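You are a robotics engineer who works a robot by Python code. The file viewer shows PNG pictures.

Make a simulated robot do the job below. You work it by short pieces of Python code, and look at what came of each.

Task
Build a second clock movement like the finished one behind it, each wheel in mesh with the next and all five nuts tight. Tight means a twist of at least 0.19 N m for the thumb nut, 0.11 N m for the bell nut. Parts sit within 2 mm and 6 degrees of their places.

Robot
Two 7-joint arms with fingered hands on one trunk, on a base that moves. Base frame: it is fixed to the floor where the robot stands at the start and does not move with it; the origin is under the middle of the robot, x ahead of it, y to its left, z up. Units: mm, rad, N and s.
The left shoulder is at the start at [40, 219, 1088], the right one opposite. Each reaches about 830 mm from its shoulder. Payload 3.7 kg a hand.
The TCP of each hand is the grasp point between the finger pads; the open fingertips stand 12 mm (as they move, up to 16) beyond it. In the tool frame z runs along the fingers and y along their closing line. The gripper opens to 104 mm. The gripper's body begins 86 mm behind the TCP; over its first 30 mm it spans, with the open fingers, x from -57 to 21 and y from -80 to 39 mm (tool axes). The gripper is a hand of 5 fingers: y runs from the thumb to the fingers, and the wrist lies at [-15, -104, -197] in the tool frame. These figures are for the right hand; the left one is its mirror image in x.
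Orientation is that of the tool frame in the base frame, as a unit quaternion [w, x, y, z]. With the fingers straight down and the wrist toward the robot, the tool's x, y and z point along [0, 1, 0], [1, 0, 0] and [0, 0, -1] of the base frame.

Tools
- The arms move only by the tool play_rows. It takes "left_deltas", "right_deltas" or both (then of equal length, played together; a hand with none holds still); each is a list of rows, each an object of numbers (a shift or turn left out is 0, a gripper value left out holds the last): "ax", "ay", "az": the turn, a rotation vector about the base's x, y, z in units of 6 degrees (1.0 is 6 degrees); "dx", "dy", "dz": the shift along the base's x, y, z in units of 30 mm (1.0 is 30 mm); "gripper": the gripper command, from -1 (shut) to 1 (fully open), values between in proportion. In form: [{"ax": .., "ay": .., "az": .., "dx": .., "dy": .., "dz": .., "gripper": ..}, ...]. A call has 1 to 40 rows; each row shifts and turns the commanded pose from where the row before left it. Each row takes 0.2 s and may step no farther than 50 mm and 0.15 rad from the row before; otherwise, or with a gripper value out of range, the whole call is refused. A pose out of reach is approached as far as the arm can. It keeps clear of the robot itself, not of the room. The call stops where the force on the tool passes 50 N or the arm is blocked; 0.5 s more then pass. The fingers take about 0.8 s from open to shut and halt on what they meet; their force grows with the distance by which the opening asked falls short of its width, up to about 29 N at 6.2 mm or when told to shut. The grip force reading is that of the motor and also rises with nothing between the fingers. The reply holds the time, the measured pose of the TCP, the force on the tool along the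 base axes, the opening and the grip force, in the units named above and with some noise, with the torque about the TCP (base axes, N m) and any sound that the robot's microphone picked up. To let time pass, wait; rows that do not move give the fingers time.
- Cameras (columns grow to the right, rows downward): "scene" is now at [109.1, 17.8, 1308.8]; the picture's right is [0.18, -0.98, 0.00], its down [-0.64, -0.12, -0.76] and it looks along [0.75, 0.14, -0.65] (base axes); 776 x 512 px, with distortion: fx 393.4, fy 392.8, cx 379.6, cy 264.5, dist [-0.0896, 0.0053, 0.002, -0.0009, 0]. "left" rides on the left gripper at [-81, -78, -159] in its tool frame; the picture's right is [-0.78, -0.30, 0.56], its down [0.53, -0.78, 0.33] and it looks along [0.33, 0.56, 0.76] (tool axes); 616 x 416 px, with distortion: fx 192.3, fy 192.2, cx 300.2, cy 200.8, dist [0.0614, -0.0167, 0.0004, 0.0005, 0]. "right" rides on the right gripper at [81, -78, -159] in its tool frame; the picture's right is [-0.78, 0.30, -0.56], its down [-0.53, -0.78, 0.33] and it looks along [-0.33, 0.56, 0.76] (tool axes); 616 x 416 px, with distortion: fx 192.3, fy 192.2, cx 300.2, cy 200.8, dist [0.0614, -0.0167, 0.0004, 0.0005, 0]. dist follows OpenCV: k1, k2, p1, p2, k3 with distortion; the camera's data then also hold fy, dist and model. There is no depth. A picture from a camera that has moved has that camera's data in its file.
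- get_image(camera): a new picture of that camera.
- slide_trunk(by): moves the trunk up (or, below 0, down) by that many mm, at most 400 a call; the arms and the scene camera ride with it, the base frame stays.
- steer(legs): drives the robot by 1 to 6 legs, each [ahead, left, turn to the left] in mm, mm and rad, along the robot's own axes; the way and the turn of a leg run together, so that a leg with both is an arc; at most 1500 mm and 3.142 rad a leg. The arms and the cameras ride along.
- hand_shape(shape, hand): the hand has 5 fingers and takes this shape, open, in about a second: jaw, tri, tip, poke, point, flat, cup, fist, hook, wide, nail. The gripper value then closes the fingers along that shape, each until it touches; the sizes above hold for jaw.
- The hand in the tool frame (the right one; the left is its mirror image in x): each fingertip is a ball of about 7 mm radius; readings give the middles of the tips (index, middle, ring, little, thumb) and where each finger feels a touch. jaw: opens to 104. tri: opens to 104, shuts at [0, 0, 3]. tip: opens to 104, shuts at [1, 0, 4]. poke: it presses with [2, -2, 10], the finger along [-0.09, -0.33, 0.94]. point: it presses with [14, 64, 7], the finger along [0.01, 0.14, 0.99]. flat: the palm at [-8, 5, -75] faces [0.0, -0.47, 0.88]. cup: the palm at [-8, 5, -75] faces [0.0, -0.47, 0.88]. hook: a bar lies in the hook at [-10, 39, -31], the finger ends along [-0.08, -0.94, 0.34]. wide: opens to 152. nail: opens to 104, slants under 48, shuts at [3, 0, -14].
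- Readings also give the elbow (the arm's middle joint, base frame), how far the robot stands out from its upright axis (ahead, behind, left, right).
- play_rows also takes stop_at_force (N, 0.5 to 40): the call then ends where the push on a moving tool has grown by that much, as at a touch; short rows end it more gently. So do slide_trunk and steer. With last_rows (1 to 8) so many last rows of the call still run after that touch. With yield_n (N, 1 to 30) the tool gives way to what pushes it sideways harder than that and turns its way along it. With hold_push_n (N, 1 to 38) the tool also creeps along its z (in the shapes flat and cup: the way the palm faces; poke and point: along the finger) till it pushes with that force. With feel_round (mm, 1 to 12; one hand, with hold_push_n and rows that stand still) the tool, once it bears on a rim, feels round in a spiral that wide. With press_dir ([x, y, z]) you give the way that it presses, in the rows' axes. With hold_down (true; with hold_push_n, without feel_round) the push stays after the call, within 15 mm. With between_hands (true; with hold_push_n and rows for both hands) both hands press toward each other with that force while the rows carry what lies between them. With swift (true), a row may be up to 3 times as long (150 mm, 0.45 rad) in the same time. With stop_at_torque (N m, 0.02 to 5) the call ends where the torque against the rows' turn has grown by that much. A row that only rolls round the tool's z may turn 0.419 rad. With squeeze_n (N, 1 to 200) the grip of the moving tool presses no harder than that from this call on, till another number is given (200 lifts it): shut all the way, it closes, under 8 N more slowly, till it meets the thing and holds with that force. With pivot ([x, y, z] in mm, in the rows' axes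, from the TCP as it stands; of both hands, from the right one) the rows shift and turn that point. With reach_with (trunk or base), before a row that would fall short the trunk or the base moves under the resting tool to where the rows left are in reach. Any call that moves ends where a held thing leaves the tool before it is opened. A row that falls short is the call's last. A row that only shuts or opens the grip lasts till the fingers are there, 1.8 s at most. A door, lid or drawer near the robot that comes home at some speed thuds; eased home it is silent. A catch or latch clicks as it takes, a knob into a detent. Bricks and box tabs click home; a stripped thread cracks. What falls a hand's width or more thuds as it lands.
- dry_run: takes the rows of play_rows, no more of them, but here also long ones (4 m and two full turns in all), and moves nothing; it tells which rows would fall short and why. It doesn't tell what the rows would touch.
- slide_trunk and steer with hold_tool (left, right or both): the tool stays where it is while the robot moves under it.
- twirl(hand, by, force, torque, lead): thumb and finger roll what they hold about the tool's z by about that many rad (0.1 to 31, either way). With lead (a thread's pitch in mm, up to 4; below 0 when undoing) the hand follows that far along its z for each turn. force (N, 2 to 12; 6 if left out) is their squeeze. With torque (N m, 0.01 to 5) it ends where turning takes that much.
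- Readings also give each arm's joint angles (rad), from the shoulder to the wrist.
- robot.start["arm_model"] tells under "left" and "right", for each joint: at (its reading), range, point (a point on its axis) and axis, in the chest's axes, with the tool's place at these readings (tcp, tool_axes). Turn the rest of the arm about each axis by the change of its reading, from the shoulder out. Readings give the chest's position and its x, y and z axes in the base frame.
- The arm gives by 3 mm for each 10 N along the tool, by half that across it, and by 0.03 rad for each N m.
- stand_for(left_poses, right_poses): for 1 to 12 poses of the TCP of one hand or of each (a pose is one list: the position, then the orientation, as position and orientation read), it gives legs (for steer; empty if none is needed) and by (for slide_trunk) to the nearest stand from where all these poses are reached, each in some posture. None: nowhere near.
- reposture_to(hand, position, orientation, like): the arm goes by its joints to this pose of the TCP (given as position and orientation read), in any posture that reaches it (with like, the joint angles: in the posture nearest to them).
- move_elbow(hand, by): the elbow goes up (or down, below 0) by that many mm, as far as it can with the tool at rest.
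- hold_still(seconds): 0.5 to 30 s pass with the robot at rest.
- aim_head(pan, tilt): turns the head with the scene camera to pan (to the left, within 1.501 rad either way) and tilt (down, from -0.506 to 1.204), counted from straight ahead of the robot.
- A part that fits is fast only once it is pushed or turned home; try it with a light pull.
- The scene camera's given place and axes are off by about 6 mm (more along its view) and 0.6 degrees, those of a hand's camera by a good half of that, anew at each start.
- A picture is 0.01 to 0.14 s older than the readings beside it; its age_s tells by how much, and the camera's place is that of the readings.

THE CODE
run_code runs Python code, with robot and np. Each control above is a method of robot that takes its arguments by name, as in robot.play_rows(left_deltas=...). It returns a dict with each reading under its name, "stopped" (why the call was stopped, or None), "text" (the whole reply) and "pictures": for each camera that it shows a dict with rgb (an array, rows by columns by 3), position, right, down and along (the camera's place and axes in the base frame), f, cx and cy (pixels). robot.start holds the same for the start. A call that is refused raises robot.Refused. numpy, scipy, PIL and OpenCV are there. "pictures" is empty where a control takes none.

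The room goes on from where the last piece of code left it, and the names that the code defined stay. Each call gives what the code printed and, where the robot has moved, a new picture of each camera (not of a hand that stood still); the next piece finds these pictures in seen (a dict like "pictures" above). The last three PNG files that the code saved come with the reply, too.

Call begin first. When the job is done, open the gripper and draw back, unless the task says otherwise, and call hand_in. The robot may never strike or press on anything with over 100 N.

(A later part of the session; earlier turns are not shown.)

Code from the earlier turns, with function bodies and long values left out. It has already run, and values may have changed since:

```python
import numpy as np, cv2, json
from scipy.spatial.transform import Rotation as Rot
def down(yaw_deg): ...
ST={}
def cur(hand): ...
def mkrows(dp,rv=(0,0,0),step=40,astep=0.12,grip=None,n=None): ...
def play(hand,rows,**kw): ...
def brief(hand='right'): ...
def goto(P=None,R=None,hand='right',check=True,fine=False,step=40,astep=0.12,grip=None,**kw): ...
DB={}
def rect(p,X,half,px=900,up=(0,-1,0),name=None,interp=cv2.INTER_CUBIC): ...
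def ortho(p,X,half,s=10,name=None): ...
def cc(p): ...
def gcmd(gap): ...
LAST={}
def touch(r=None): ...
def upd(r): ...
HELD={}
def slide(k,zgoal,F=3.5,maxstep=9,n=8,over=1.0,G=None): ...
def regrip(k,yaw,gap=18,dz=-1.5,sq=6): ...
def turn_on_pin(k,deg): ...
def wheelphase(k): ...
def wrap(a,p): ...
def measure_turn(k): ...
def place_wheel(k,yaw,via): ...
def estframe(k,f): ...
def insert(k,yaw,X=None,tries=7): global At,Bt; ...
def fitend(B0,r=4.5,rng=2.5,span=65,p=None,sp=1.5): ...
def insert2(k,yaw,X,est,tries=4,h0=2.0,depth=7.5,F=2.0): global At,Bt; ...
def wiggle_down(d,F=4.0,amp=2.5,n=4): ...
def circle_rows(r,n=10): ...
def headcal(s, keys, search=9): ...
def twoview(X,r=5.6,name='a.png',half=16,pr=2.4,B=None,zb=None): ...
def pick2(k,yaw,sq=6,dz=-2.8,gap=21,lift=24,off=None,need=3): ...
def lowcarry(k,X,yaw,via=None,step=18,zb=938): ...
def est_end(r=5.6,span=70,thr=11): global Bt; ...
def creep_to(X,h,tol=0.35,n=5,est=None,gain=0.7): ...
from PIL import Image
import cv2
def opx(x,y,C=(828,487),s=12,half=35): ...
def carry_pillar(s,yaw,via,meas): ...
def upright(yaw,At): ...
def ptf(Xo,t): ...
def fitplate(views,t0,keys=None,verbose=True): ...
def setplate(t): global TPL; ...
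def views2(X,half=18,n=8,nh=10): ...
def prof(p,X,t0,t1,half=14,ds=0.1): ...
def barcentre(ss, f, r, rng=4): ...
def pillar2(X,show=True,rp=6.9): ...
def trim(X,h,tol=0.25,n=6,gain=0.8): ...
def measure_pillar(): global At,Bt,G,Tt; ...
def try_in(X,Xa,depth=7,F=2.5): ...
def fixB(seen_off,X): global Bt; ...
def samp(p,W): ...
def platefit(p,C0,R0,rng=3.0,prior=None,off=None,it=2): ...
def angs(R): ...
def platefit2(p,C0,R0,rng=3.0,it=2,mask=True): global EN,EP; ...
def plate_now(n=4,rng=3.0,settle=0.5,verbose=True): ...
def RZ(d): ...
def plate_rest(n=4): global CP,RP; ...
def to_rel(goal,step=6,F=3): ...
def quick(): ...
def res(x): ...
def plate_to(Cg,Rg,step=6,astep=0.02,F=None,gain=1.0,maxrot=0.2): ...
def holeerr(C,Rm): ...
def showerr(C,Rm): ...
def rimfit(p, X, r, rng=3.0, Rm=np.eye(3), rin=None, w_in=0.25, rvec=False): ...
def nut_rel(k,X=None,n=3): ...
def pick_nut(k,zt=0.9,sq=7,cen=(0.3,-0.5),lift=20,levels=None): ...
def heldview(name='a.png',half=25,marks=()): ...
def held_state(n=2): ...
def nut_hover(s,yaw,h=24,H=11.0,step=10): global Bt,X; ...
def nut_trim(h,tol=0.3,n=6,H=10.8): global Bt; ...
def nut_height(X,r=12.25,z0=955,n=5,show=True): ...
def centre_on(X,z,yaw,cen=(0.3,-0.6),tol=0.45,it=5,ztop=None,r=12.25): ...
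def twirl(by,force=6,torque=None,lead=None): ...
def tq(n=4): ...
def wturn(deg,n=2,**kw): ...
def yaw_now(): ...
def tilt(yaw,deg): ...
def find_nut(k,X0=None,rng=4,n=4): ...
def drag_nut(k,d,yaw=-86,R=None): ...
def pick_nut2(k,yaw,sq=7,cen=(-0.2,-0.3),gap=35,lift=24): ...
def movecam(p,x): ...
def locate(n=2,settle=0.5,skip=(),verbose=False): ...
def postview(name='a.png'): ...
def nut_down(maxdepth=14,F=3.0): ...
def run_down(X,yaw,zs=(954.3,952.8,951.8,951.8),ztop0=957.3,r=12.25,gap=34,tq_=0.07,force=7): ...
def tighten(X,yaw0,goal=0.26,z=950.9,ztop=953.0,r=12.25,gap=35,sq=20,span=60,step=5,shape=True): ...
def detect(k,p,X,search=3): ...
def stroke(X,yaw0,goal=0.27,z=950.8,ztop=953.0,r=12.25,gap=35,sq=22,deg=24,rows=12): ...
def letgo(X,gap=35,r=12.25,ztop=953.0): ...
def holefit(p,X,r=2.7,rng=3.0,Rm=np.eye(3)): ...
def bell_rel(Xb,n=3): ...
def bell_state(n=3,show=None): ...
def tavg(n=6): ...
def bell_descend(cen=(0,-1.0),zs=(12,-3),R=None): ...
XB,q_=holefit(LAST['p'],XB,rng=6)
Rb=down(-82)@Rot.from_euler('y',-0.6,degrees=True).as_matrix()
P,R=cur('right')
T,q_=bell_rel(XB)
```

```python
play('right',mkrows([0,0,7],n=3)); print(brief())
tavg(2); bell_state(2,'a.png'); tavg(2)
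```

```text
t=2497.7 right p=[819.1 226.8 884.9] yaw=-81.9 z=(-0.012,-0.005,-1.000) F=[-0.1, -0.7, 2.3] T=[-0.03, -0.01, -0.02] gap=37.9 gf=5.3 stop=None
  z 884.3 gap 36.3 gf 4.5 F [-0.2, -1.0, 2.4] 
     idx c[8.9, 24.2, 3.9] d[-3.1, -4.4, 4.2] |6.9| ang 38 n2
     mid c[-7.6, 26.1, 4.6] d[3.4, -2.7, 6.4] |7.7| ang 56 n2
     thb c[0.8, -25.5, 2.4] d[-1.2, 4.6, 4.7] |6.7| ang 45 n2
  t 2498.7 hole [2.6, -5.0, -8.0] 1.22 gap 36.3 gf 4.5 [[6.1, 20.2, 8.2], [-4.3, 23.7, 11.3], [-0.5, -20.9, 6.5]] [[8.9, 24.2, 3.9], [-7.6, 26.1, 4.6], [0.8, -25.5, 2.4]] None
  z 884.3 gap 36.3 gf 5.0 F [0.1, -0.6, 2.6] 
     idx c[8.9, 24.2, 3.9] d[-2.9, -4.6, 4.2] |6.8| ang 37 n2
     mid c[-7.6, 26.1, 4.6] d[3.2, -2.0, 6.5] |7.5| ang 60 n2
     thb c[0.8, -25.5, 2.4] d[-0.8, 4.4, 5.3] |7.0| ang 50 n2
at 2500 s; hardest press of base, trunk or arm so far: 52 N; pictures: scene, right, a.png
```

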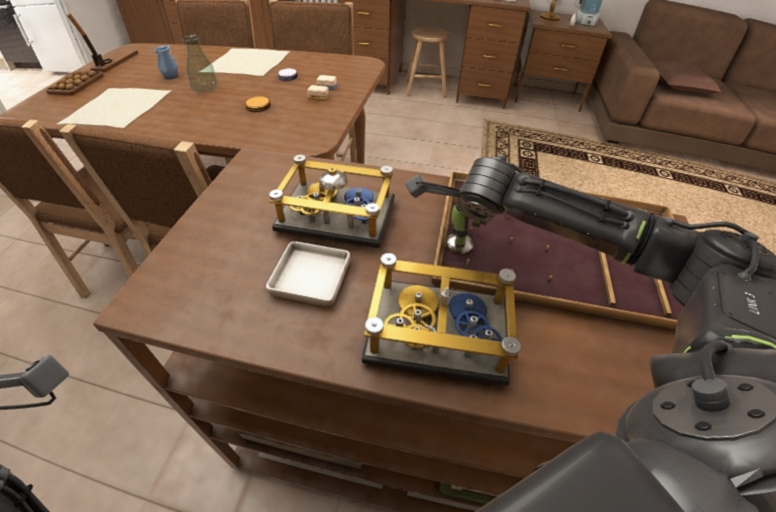

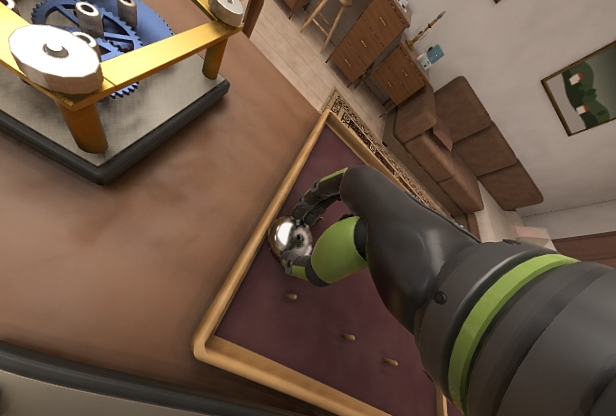

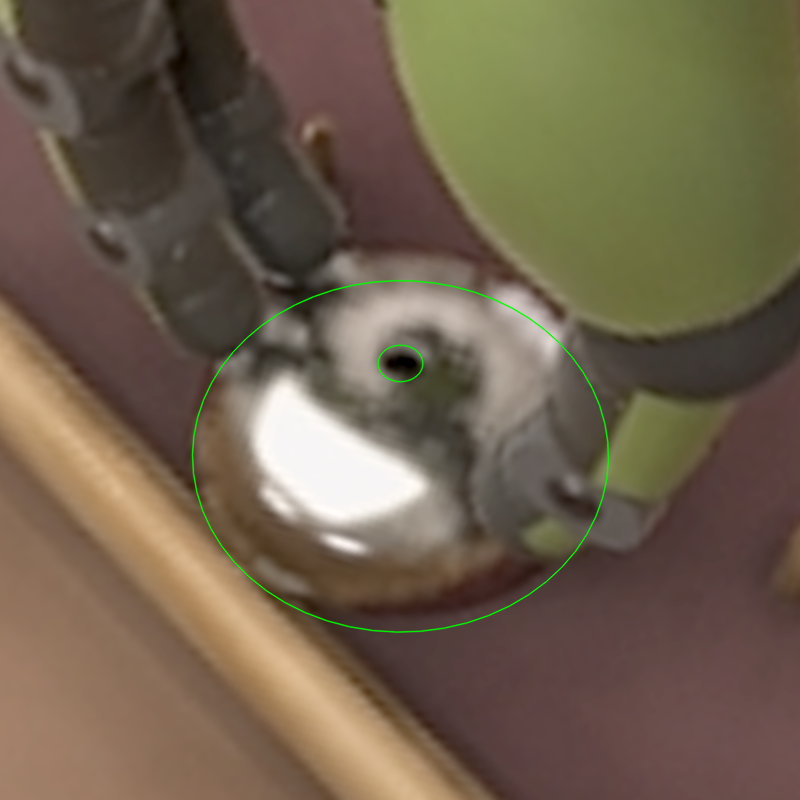

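```python
play('right',mkrows([0,0,0],grip=gcmd(60),n=4))
play('right',mkrows([0,0,35],step=8))
upd(robot.hand_shape(shape='nail',hand='right'))
play('right',mkrows([0,0,0],grip=gcmd(52),n=5))
locate(n=4,verbose=True); XB,q_=holefit(LAST['p'],XB,rng=6); print(XB,q_)
Rb=down(-84)@Rot.from_euler('x',0.0,degrees=True).as_matrix()
assert goto([XB[0],XB[1],900],Rb,step=10,astep=0.05)
tavg(3)
for z_ in (0,-12):
    for i in range(3):
        T,q_=bell_rel(XB)
        e=T-np.array([0.4,-0.3,z_])
        if np.abs(e[:2]).max()<0.7 and abs(e[2])<1.5: break
        play('right',mkrows(LAST['R']@e*(1 if abs(e[2])>2 else 0.85),step=4),stop_at_force=3)
        if ST['stopped']: print(brief(),touch()); break
play('right',mkrows([0,0,-14],n=16),stop_at_force=3); print(brief(),touch())
play('right',mkrows([0,0,0],n=6),hold_push_n=5,press_dir=[0,0,-1]); tavg(4)
T,q_=bell_rel(XB); HELD.update(k='BELL',top=T.copy()); bell_state(3,'a.png')
```

```text
loc [819.3 227.1 918.6] read [818.4 228.  919.2] cam [819.6 226.5 919.5] n 2 rms 0.08
[818.  228.1 885.5] 1.6500900983810425
  z 899.9 gap 52.3 gf 0.1 F [0.1, -0.0, -0.0] 
     idx c[-0.8, 32.4, -11.1] -
     thb c[0.6, -34.1, -12.7] -
   hole in tool [0.12, -1.51, 13.97] at [819.2, 228.1, 885.5] q 1.28 loc 2 z 899.5 899.8
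   hole in tool [-0.85, -0.1, 0.57] at [817.0, 228.7, 885.5] q 1.07 loc 2 z 886.1 885.9
   hole in tool [1.13, -0.56, -0.68] at [818.6, 228.7, 885.5] q 1.09 loc 2 z 884.8 884.2
   hole in tool [-0.57, 0.46, 0.99] at [817.0, 229.1, 885.5] q 1.03 loc 2 z 886.5 886.6
   hole in tool [-0.13, 0.42, -11.84] at [817.0, 227.3, 885.5] q 1.73 loc 0 z 873.7 873.5
   hole in tool [1.43, -1.05, -13.09] at [818.8, 228.7, 885.5] q 1.76 loc 0 z 872.4 873.3
t=2519.8 right p=[819.1 228.  862.5] yaw=-83.8 z=(-0.000,0.002,-1.000) F=[0.4, 0.5, -0.4] T=[0.04, 0.02, 0.0] gap=52.3 gf=0.1 stop=stopped in row 16 (right hand): the force on the tool changed by as much as was asked; the commanded pose now lies on the row's line, as far along as the tool got None
  z 862.2 gap 51.5 gf 0.2 F [-0.1, 0.9, 4.5] 
     idx c[-0.8, 32.4, -11.1] d[4.9, -2.2, 7.9] |9.6| ang 56 n4
     thb c[0.5, -34.1, -11.9] d[-3.7, 4.1, 9.0] |10.6| ang 58 n3
   hole in tool [-0.47, -0.96, -22.76] at [817.2, 228.1, 885.5] q 1.55 loc 0 z 862.7 862.2
  t 2523.8 hole [-0.4, -0.7, -22.8] 1.54 gap 51.8 gf 0.0 [[3.7, 30.9, -3.2]] [[-0.8, 32.4, -11.1], [-8.8, -3.7, -46.6], [-0.6, -33.7, -11.7]] None
at 2524 s; hardest press of base, trunk or arm so far: 52 N; pictures: scene, right, a.png
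```

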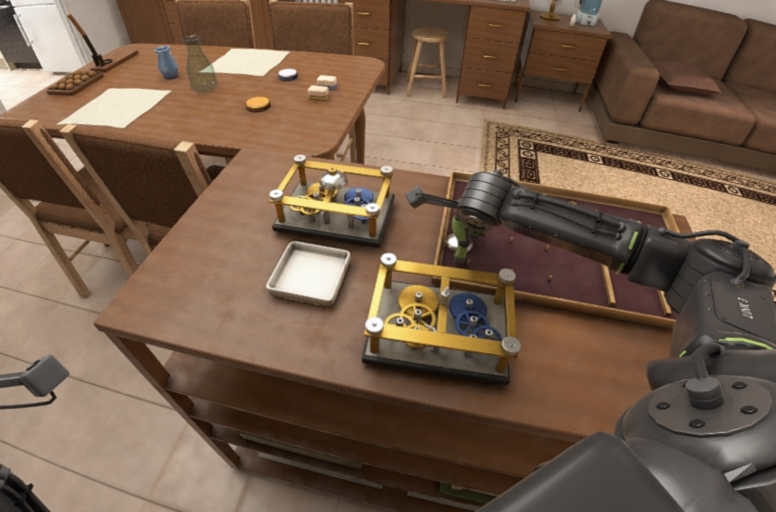

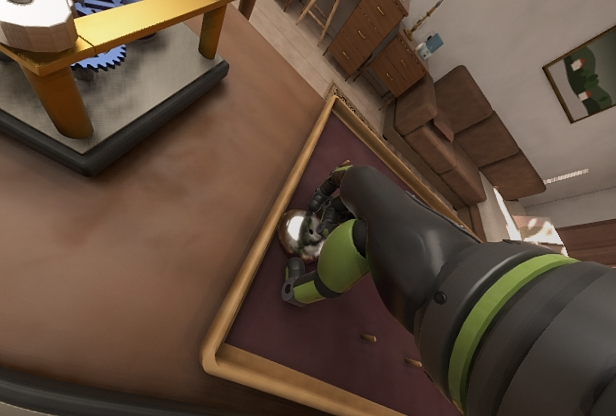

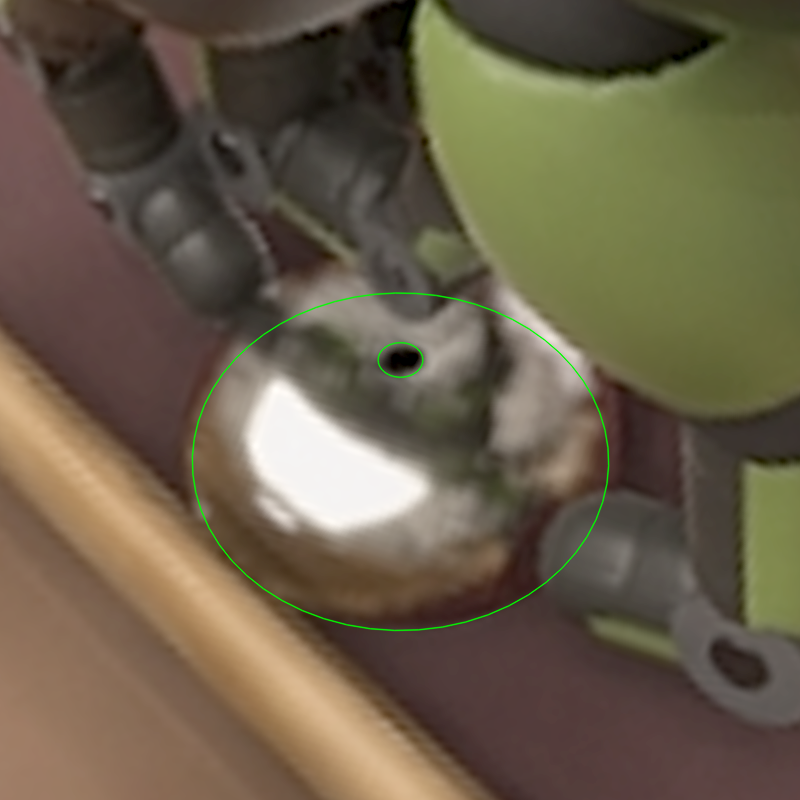

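```python
play('right',mkrows([0,0,0],n=8),hold_push_n=12,press_dir=[0,0,-1]); tavg(2)
play('right',mkrows([0,0,0],grip=-1,n=1)+mkrows([0,0,0],n=6),hold_push_n=12,press_dir=[0,0,-1],squeeze_n=7); print(brief()); tavg(3)
bell_state(3,'a.png')
play('right',mkrows([0,0,0],grip=-1,n=1)+mkrows([0,0,0],n=6),hold_push_n=12,press_dir=[0,0,-1],squeeze_n=14); print(brief()); tavg(3)
bell_state(3,'b.png')
```

```text
z 862.3 gap 52.4 gf 0.0 F [-1.4, 2.5, 13.1] 
     idx c[-0.8, 32.4, -11.1] d[4.4, -1.8, 8.4] |9.7| ang 61 n2
     thb c[-0.6, -33.7, -11.7] d[-3.8, 3.6, 8.6] |10.1| ang 59 n2
t=2528.8 right p=[818.5 225.6 858.7] yaw=-84.0 z=(0.004,-0.002,-1.000) F=[-1.0, 1.6, 12.4] T=[0.02, 0.01, -0.01] gap=45.8 gf=7.2 stop=None
  z 858.8 gap 45.8 gf 7.2 F [-1.1, 1.1, 11.8] 
     idx c[0.9, 31.1, -13.5] d[1.5, -4.1, 2.7] |5.2| ang 31 n3
     thb c[1.0, -31.2, -14.6] d[-2.9, 6.2, 6.7] |9.5| ang 44 n3
  t 2530.4 hole [-1.8, 1.9, -22.8] 1.52 gap 45.8 gf 7.2 [[2.4, 27.7, -11.3], [-2.2, -25.2, -8.3]] [[0.9, 31.1, -13.5], [-9.0, -1.8, -60.4], [1.3, -31.3, -14.3]] None
t=2531.9 right p=[818.1 225.8 858.7] yaw=-83.7 z=(0.004,-0.002,-1.000) F=[-1.9, 1.1, 11.9] T=[0.1, -0.02, 0.05] gap=46.3 gf=14.1 stop=None
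  z 858.7 gap 46.3 gf 13.8 F [-2.2, 2.1, 12.0] 
     idx c[1.3, 32.0, -14.0] d[-1.2, -3.9, 3.7] |5.5| ang 42 n3
     thb c[2.6, -28.7, -15.7] d[-3.6, 3.2, 8.9] |10.1| ang 62 n3
  t 2533.5 hole [-1.2, 2.5, -22.8] 1.5 gap 46.3 gf 13.8 [[0.4, 28.0, -10.1], [-1.2, -25.0, -6.9]] [[1.3, 32.0, -14.0], [-9.0, -1.8, -60.4], [2.6, -28.7, -15.7]] None
at 2533 s; hardest press of base, trunk or arm so far: 52 N; pictures: scene, right, a.png, b.png
```

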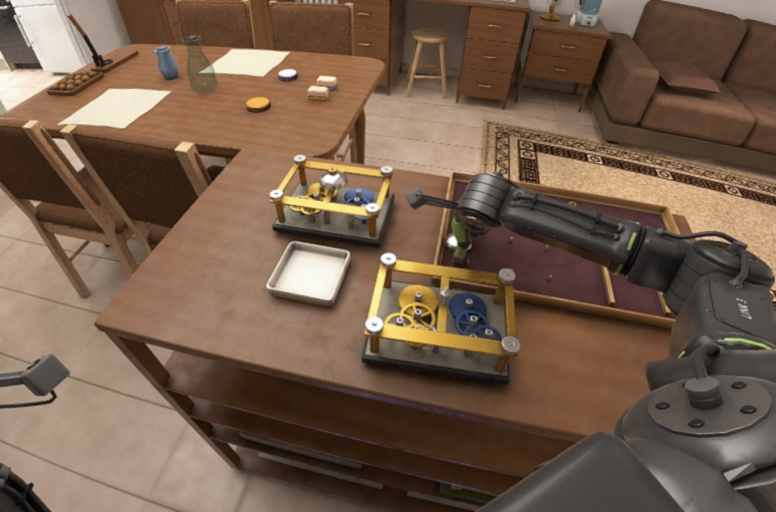

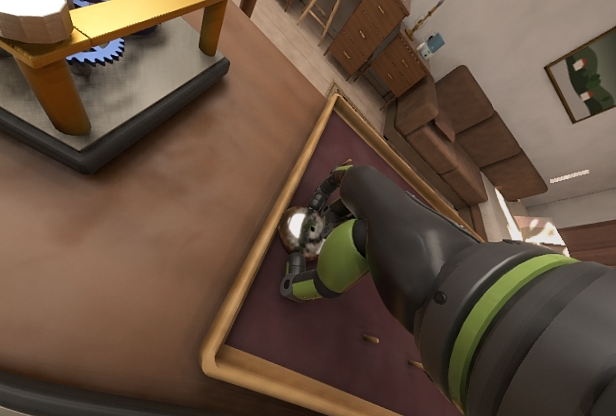

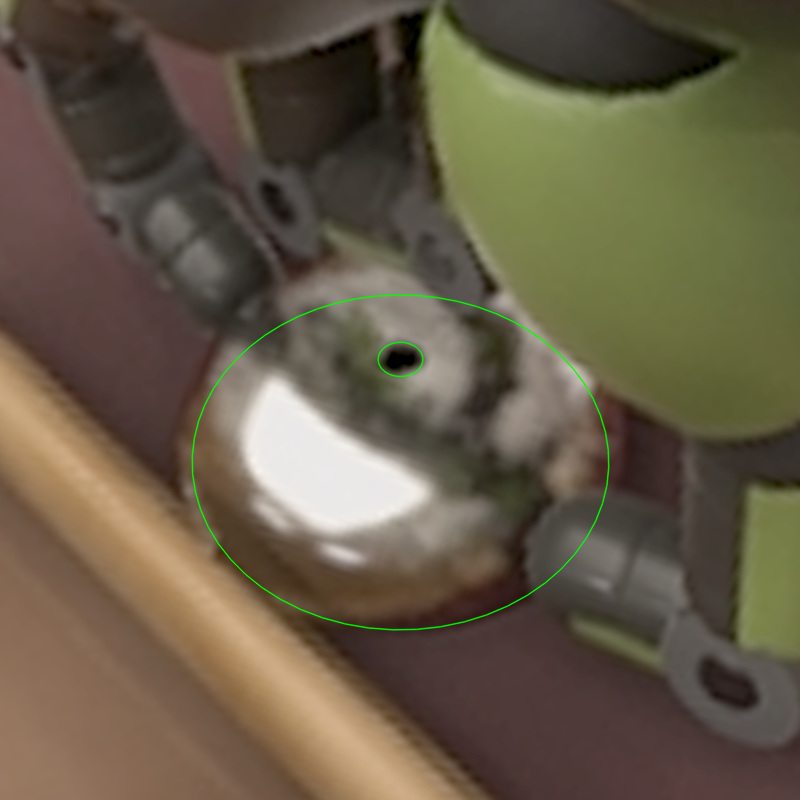

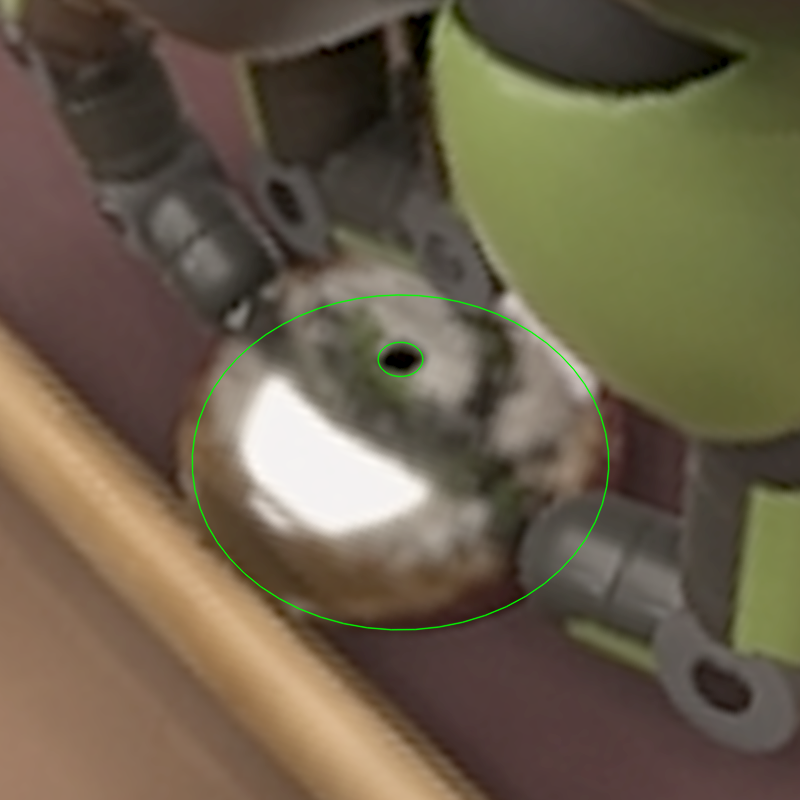

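```python
HELD['top']=np.array([0.5,0.3,-26.3])
play('right',mkrows([0,0,0],n=8),hold_push_n=1.5,press_dir=[0,0,-1]); tavg(2); bell_state(2,'a.png')
play('right',mkrows([0,0,4],n=3)); print(brief()); tavg(2); bell_state(2,'b.png')
```

```text
z 859.2 gap 46.3 gf 14.3 F [0.5, -0.2, 1.0] 
     idx c[1.3, 32.0, -14.0] d[-1.8, -4.5, 3.0] |5.7| ang 32 n2
     thb c[2.6, -29.9, -14.5] d[-3.3, 4.8, 7.4] |9.5| ang 52 n2
  t 2536.2 hole [1.6, -0.0, -26.3] 1.52 gap 46.3 gf 14.3 [[-0.8, 27.8, -11.0], [-0.6, -24.8, -7.4]] [[1.3, 32.0, -14.0], [-9.0, -1.8, -60.4], [2.6, -29.9, -14.5]] None
t=2537.0 right p=[818.2 228.8 862.3] yaw=-83.8 z=(-0.000,0.004,-1.000) F=[0.2, 0.5, -0.9] T=[0.0, 0.0, 0.02] gap=46.3 gf=13.5 stop=None
  z 862.3 gap 46.3 gf 14.6 F [-0.1, 0.3, -0.5] 
     idx c[1.3, 32.0, -14.0] d[-1.5, -4.8, 2.7] |5.7| ang 28 n2
     thb c[2.6, -29.9, -14.5] d[-3.6, 4.2, 6.1] |8.3| ang 48 n2
  t 2538.0 hole [1.6, -0.2, -26.3] 1.53 gap 46.3 gf 14.6 [[-0.4, 27.0, -11.5], [-1.0, -25.6, -8.7]] [[1.3, 32.0, -14.0], [-9.0, -1.8, -60.4], [2.6, -29.9, -14.5]] None
at 2538 s; hardest press of base, trunk or arm so far: 52 N; pictures: scene, right, a.png, b.png
```

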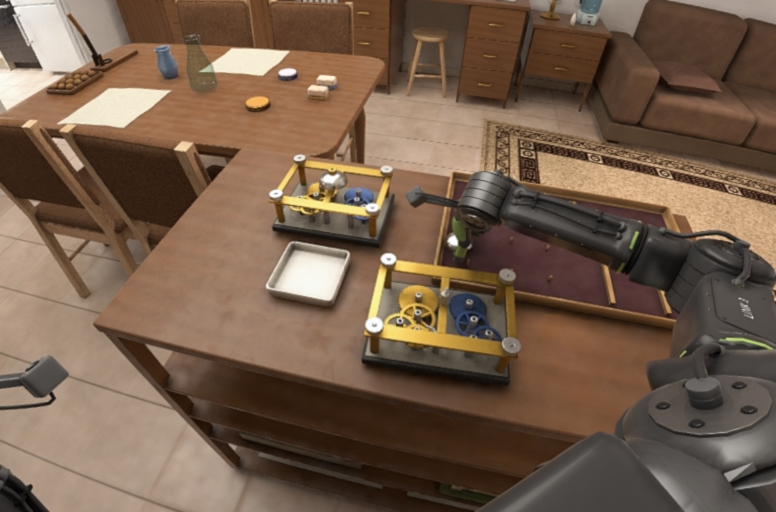

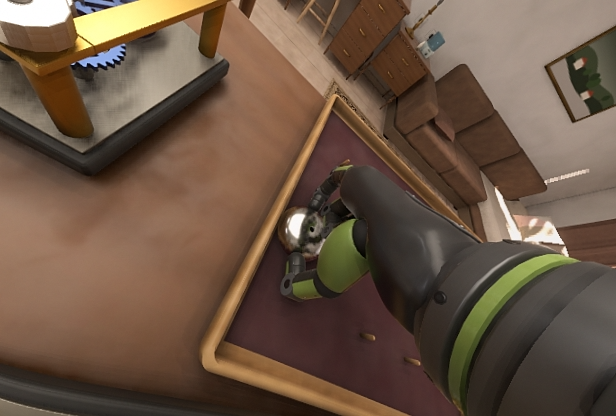

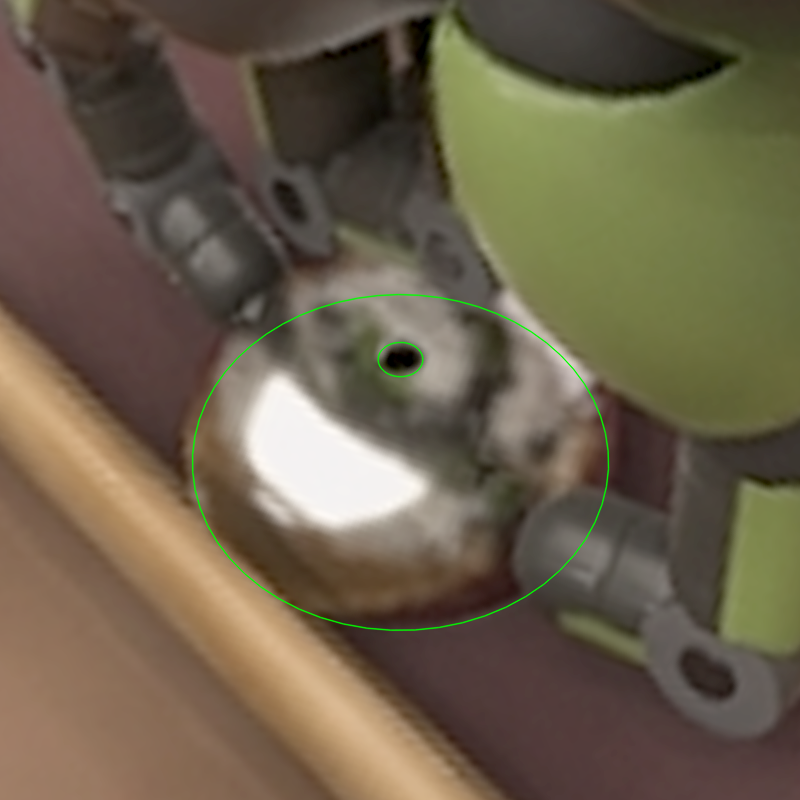

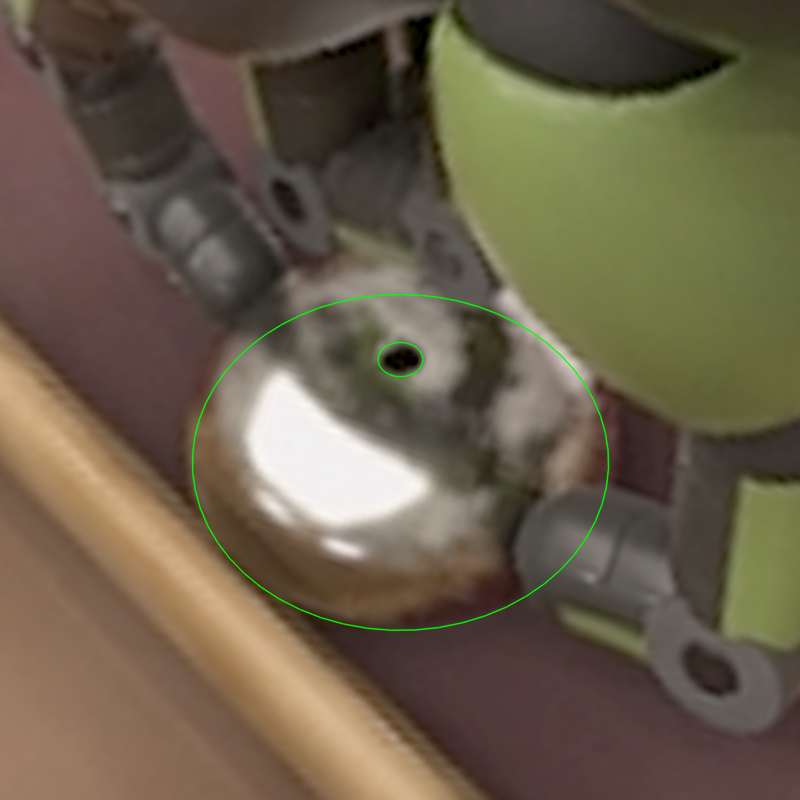

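```python
HELD['top']=np.array([1.6,-0.2,-26.3])
play('right',mkrows([0,0,4],n=3)); bell_state(2)
upd(robot.hold_still(seconds=4)); bell_state(2); print(ST['right_mean force'])
play('right',mkrows([-8,0,0],n=3)); bell_state(2)
play('right',mkrows([0,0,0],[0,0,0.2],n=4)); bell_state(2)
play('right',mkrows([0,0,0],[0,0,-0.2],n=4)); bell_state(2)
upd(robot.hold_still(seconds=3)); bell_state(3,'a.png'); print(brief(),ST['right_mean force'])
```

```text
t 2539.1 hole [1.5, -0.3, -26.3] 1.33 gap 46.3 gf 14.1 [[0.2, 27.3, -11.0], [-1.4, -25.0, -8.7]] [[1.3, 32.0, -14.0], [-9.0, -1.8, -60.4], [2.6, -29.9, -14.5]] None
  t 2543.1 hole [1.5, 0.1, -26.3] 1.27 gap 46.1 gf 13.6 [[-0.1, 28.3, -10.8], [-1.5, -25.4, -6.8]] [[1.1, 31.0, -12.8], [-9.0, -1.8, -60.4], [2.6, -29.9, -14.5]] None
[0.02, -0.01, -0.61]
  t 2544.0 hole [1.9, -0.1, -26.3] 0.72 gap 46.1 gf 14.3 [[0.0, 28.2, -10.0], [-1.0, -25.5, -6.3]] [[1.1, 31.0, -12.8], [-9.0, -1.8, -60.4], [2.6, -29.9, -14.5]] None
  t 2545.2 hole [2.3, 0.1, -26.3] 0.79 gap 46.1 gf 13.8 [[0.3, 27.4, -11.4], [0.3, -29.3, -8.2]] [[1.1, 31.0, -12.8], [-9.0, -1.8, -60.4], [2.8, -28.5, -13.9]] None
  t 2546.6 hole [3.3, 2.1, -26.3] 0.94 gap 46.7 gf 14.3 [[-0.8, 29.9, -7.6], [-0.9, -23.6, -7.1]] [[1.4, 32.9, -12.4], [-9.0, -1.8, -60.4], [2.1, -28.1, -13.9]] None
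  t 2549.6 hole [3.7, -0.1, -26.3] 1.1 gap 46.6 gf 13.9 [[-1.9, 28.9, -7.3], [-1.6, -24.0, -6.1]] [[1.1, 32.1, -11.3], [-9.0, -1.8, -60.4], [1.0, -29.2, -13.9]] None
t=2549.6 right p=[809.9 227.8 867.5] yaw=-83.7 z=(-0.000,0.002,-1.000) F=[-0.1, -0.6, -0.3] T=[0.0, 0.0, 0.02] gap=46.6 gf=13.9 stop=None [-0.07, 0.03, -0.55]
at 2550 s; hardest press of base, trunk or arm so far: 52 N; pictures: scene, right, a.png
```

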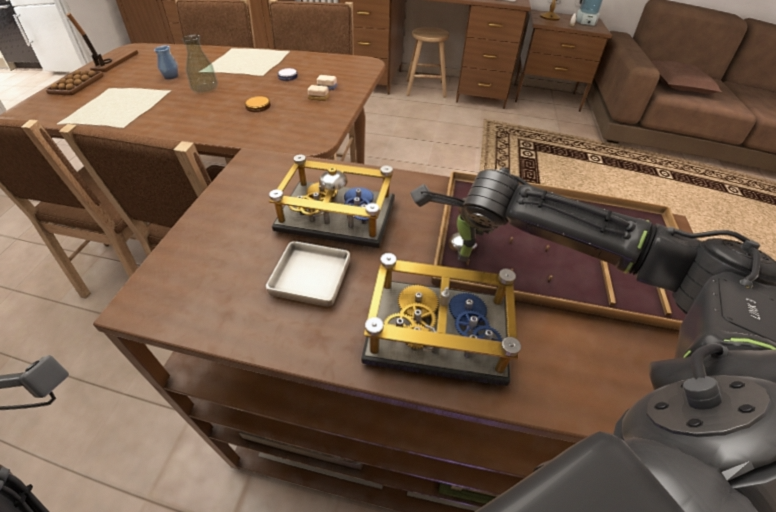

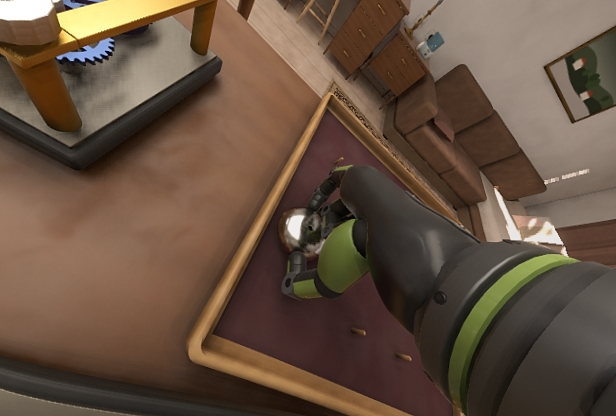

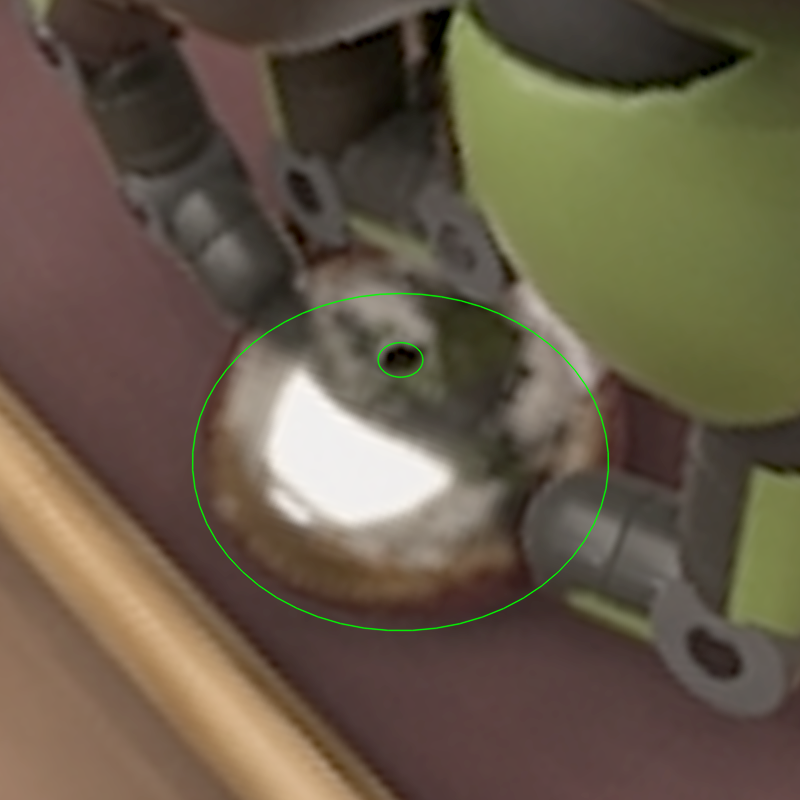

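```python
HELD['top']=np.array([3.7,-0.1,-26.3])
for i in range(3):
    upd(robot.hold_still(seconds=2.5)); HELD['top']=bell_state(2,'a.png')
print(brief(),ST['right_mean force'])
ims=[]
for k in ('bell1','bell2'):
    ims.append(ortho(DB[k],np.array([650,170,866.]),220,s=2))
Image.fromarray(np.hstack(ims)).save('b.png')
for k in ['c%d'%i for i in range(1,10)]: print(k,np.round(DB[k]['position']))
```

```text
t 2552.1 hole [4.4, -1.4, -26.3] 0.98 gap 46.9 gf 14.0 [[-1.9, 26.5, -7.1], [-1.7, -24.6, -6.2]] [[0.3, 30.5, -13.8], [-9.0, -1.8, -60.4], [1.9, -29.6, -14.2]] None
  t 2554.6 hole [4.3, -1.5, -26.3] 0.98 gap 46.9 gf 13.9 [[-2.2, 26.7, -7.0], [-1.1, -24.9, -6.0]] [[0.3, 30.5, -13.8], [-9.0, -1.8, -60.4], [1.9, -29.6, -14.2]] None
  t 2557.1 hole [4.4, -1.4, -26.3] 0.99 gap 46.9 gf 14.1 [[-2.9, 27.4, -6.5], [-0.7, -25.3, -5.7]] [[0.3, 30.5, -13.8], [-9.0, -1.8, -60.4], [1.9, -29.6, -14.2]] None
t=2557.1 right p=[809.9 227.8 867.5] yaw=-83.7 z=(-0.000,0.002,-1.000) F=[0.2, -0.6, -0.4] T=[-0.01, -0.01, 0.02] gap=46.9 gf=14.1 stop=None [-0.02, 0.12, -0.69]
c1 [ 768.  274. 1148.]
c2 [ 714.  197. 1141.]
c3 [ 613.  197. 1138.]
c4 [ 535.  194. 1139.]
c5 [ 453.  324. 1138.]
c6 [ 541.  344. 1142.]
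c7 [ 755.  296. 1136.]
c8 [ 745.  373. 1162.]
c9 [ 866.  395. 1159.]
at 2557 s; hardest press of base, trunk or arm so far: 52 N; pictures: scene, a.png, b.png
```

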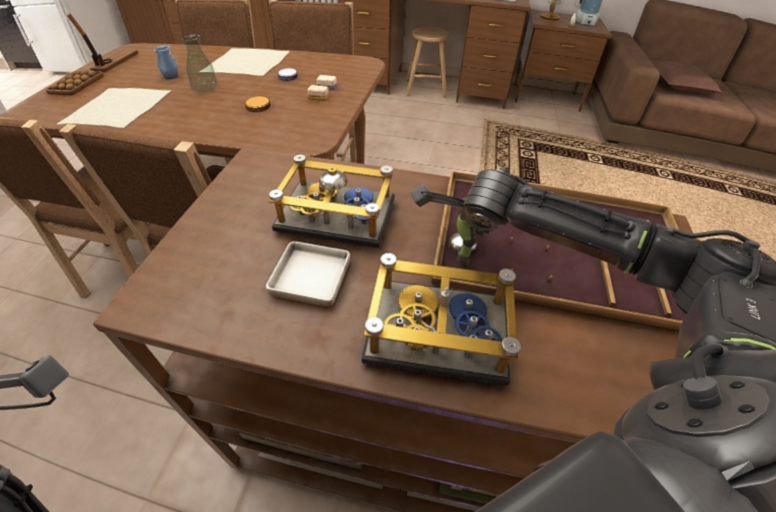

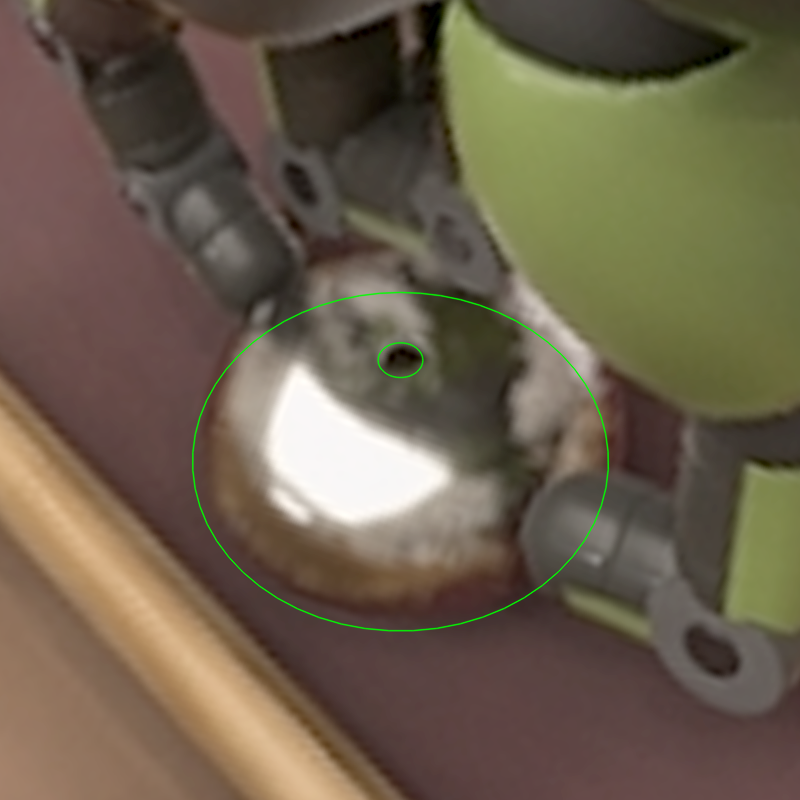

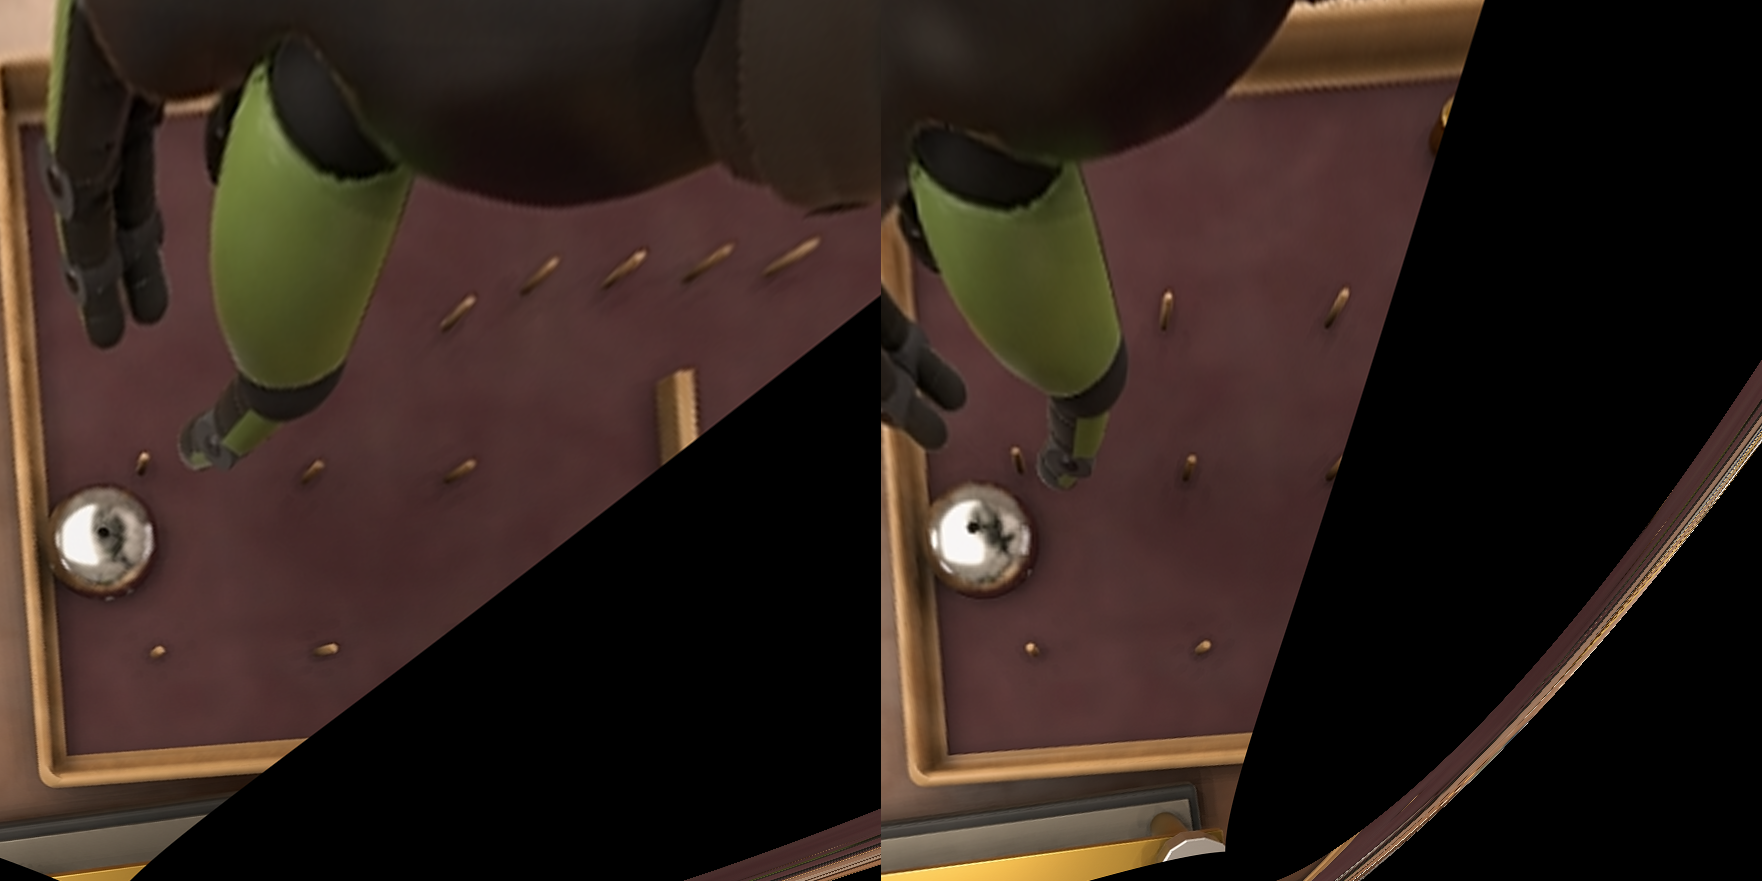

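```python
locate(n=6)
ims=[]
C=np.array([852,235,882.])
for k,p in (('bell1',DB['bell1']),('bell2',DB['bell2']),('now',LAST['p']),('c9',cc(DB['c9'])),('stud0',DB['stud0'])):
    im=ortho(p,C,20,s=9).copy()
    for gx in range(835,871,5):
        u=int((20-(gx-C[0]))*9); cv2.line(im,(u,170),(u,190),(0,255,0) if gx!=850 else (255,0,0),1)
    ims.append(im); print(k,np.round(p['position']))
Image.fromarray(np.hstack(ims)).save('a.png')
v=rect(DB['bell2'],np.array([838,325,876.]),35,700,up=(0,0,1)); v2=rect(DB['bell1'],np.array([838,325,876.]),35,700,up=(0,0,1))
Image.fromarray(np.hstack([v['rgb'],v2['rgb']])).save('b.png')
bell_state(2)
```

```text
bell1 [ 833.  305. 1110.]
bell2 [ 762.  313. 1083.]
now [ 886.  318. 1033.]
c9 [ 868.  398. 1165.]
stud0 [ 722.  504. 1179.]
  t 2557.6 hole [4.3, -1.5, -26.3] 0.99 gap 46.9 gf 14.0 [[-1.9, 26.9, -6.5], [-1.4, -24.6, -5.6]] [[0.3, 30.5, -13.8], [-9.0, -1.8, -60.4], [1.9, -29.6, -14.2]] None
at 2558 s; hardest press of base, trunk or arm so far: 52 N; pictures: scene, a.png, b.png
```

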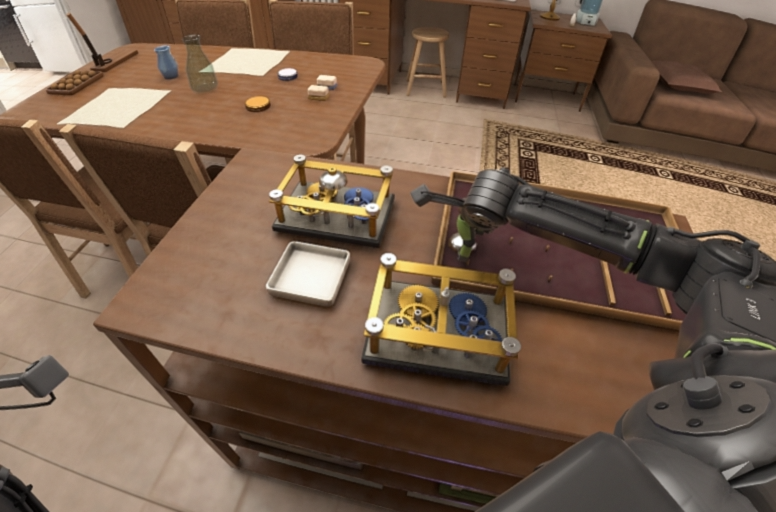

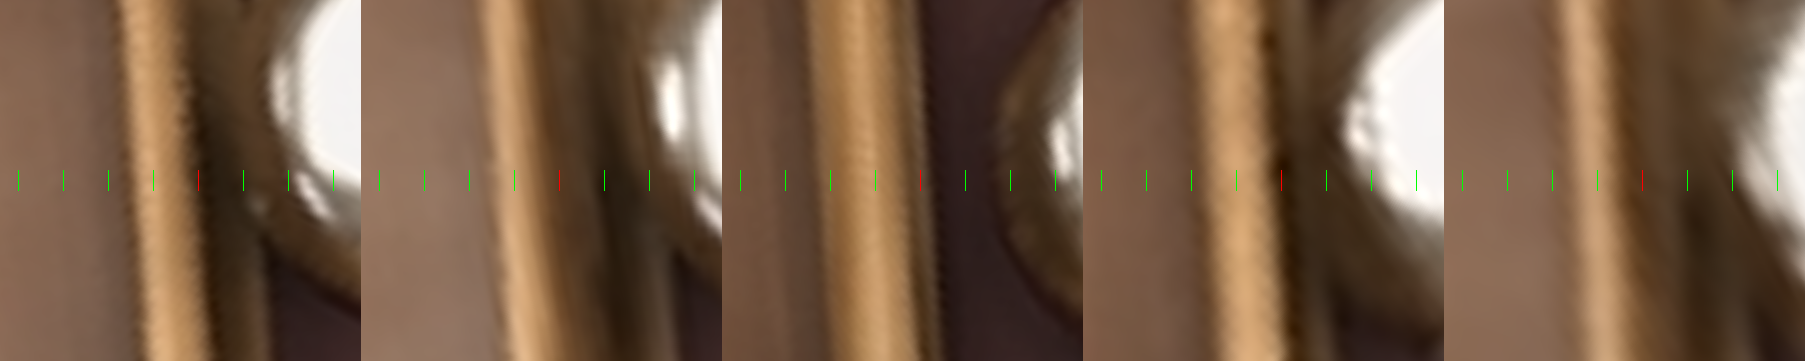

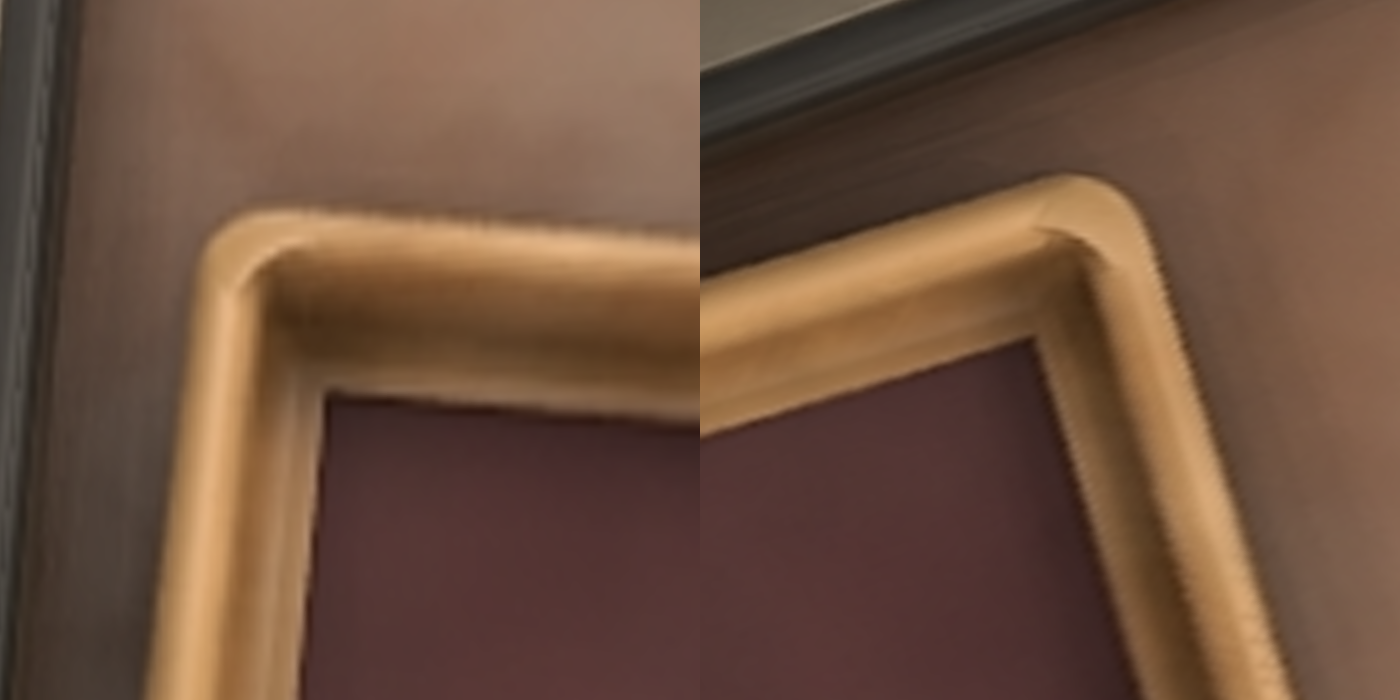

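```python
def bs(show=None):
    HELD['top']=bell_state(2,show); 
    tc=[t for t in (touch() or []) if t]
    return len(tc)>=2 and not ST['stopped']
ok=goto([815,230,884],down(-84),step=3) and bs()
ok=ok and goto([820,232,884],down(-40),step=4,astep=0.06) and bs()
ok=ok and goto([828,233,884],down(4),step=4,astep=0.06) and bs('a.png')
print(ok,brief(),ST['right_elbow'])
```

```text
t 2559.1 hole [5.1, -1.3, -26.3] 0.22 gap 46.9 gf 14.1 [[-2.7, 27.3, -6.4], [-1.1, -24.7, -5.8]] [[0.3, 30.5, -13.8], [-9.0, -1.8, -60.4], [1.9, -29.6, -14.2]] None
  t 2562.8 hole [8.6, -4.6, -26.3] 0.5 gap 46.9 gf 13.5 [[-2.0, 26.9, -6.2], [-1.3, -25.0, -5.5]] [[0.3, 30.5, -13.8], [-9.0, -1.8, -60.4], [1.9, -29.6, -14.2]] None
  t 2565.9 hole [8.5, -6.5, -26.3] 0.88 gap 46.9 gf 14.1 [[-2.0, 26.9, -6.8], [-0.5, -24.9, -5.9]] [[0.3, 30.5, -13.8], [-9.0, -1.8, -60.4], [1.9, -29.6, -14.2]] None
True t=2565.9 right p=[827.7 234.4 884.1] yaw=3.6 z=(-0.001,0.001,-1.000) F=[-0.4, -0.9, 0.0] T=[-0.03, -0.01, 0.0] gap=46.9 gf=14.1 stop=None [510.2, 426.8, 1097.2]
at 2566 s; hardest press of base, trunk or arm so far: 52 N; pictures: scene, right, a.png
```

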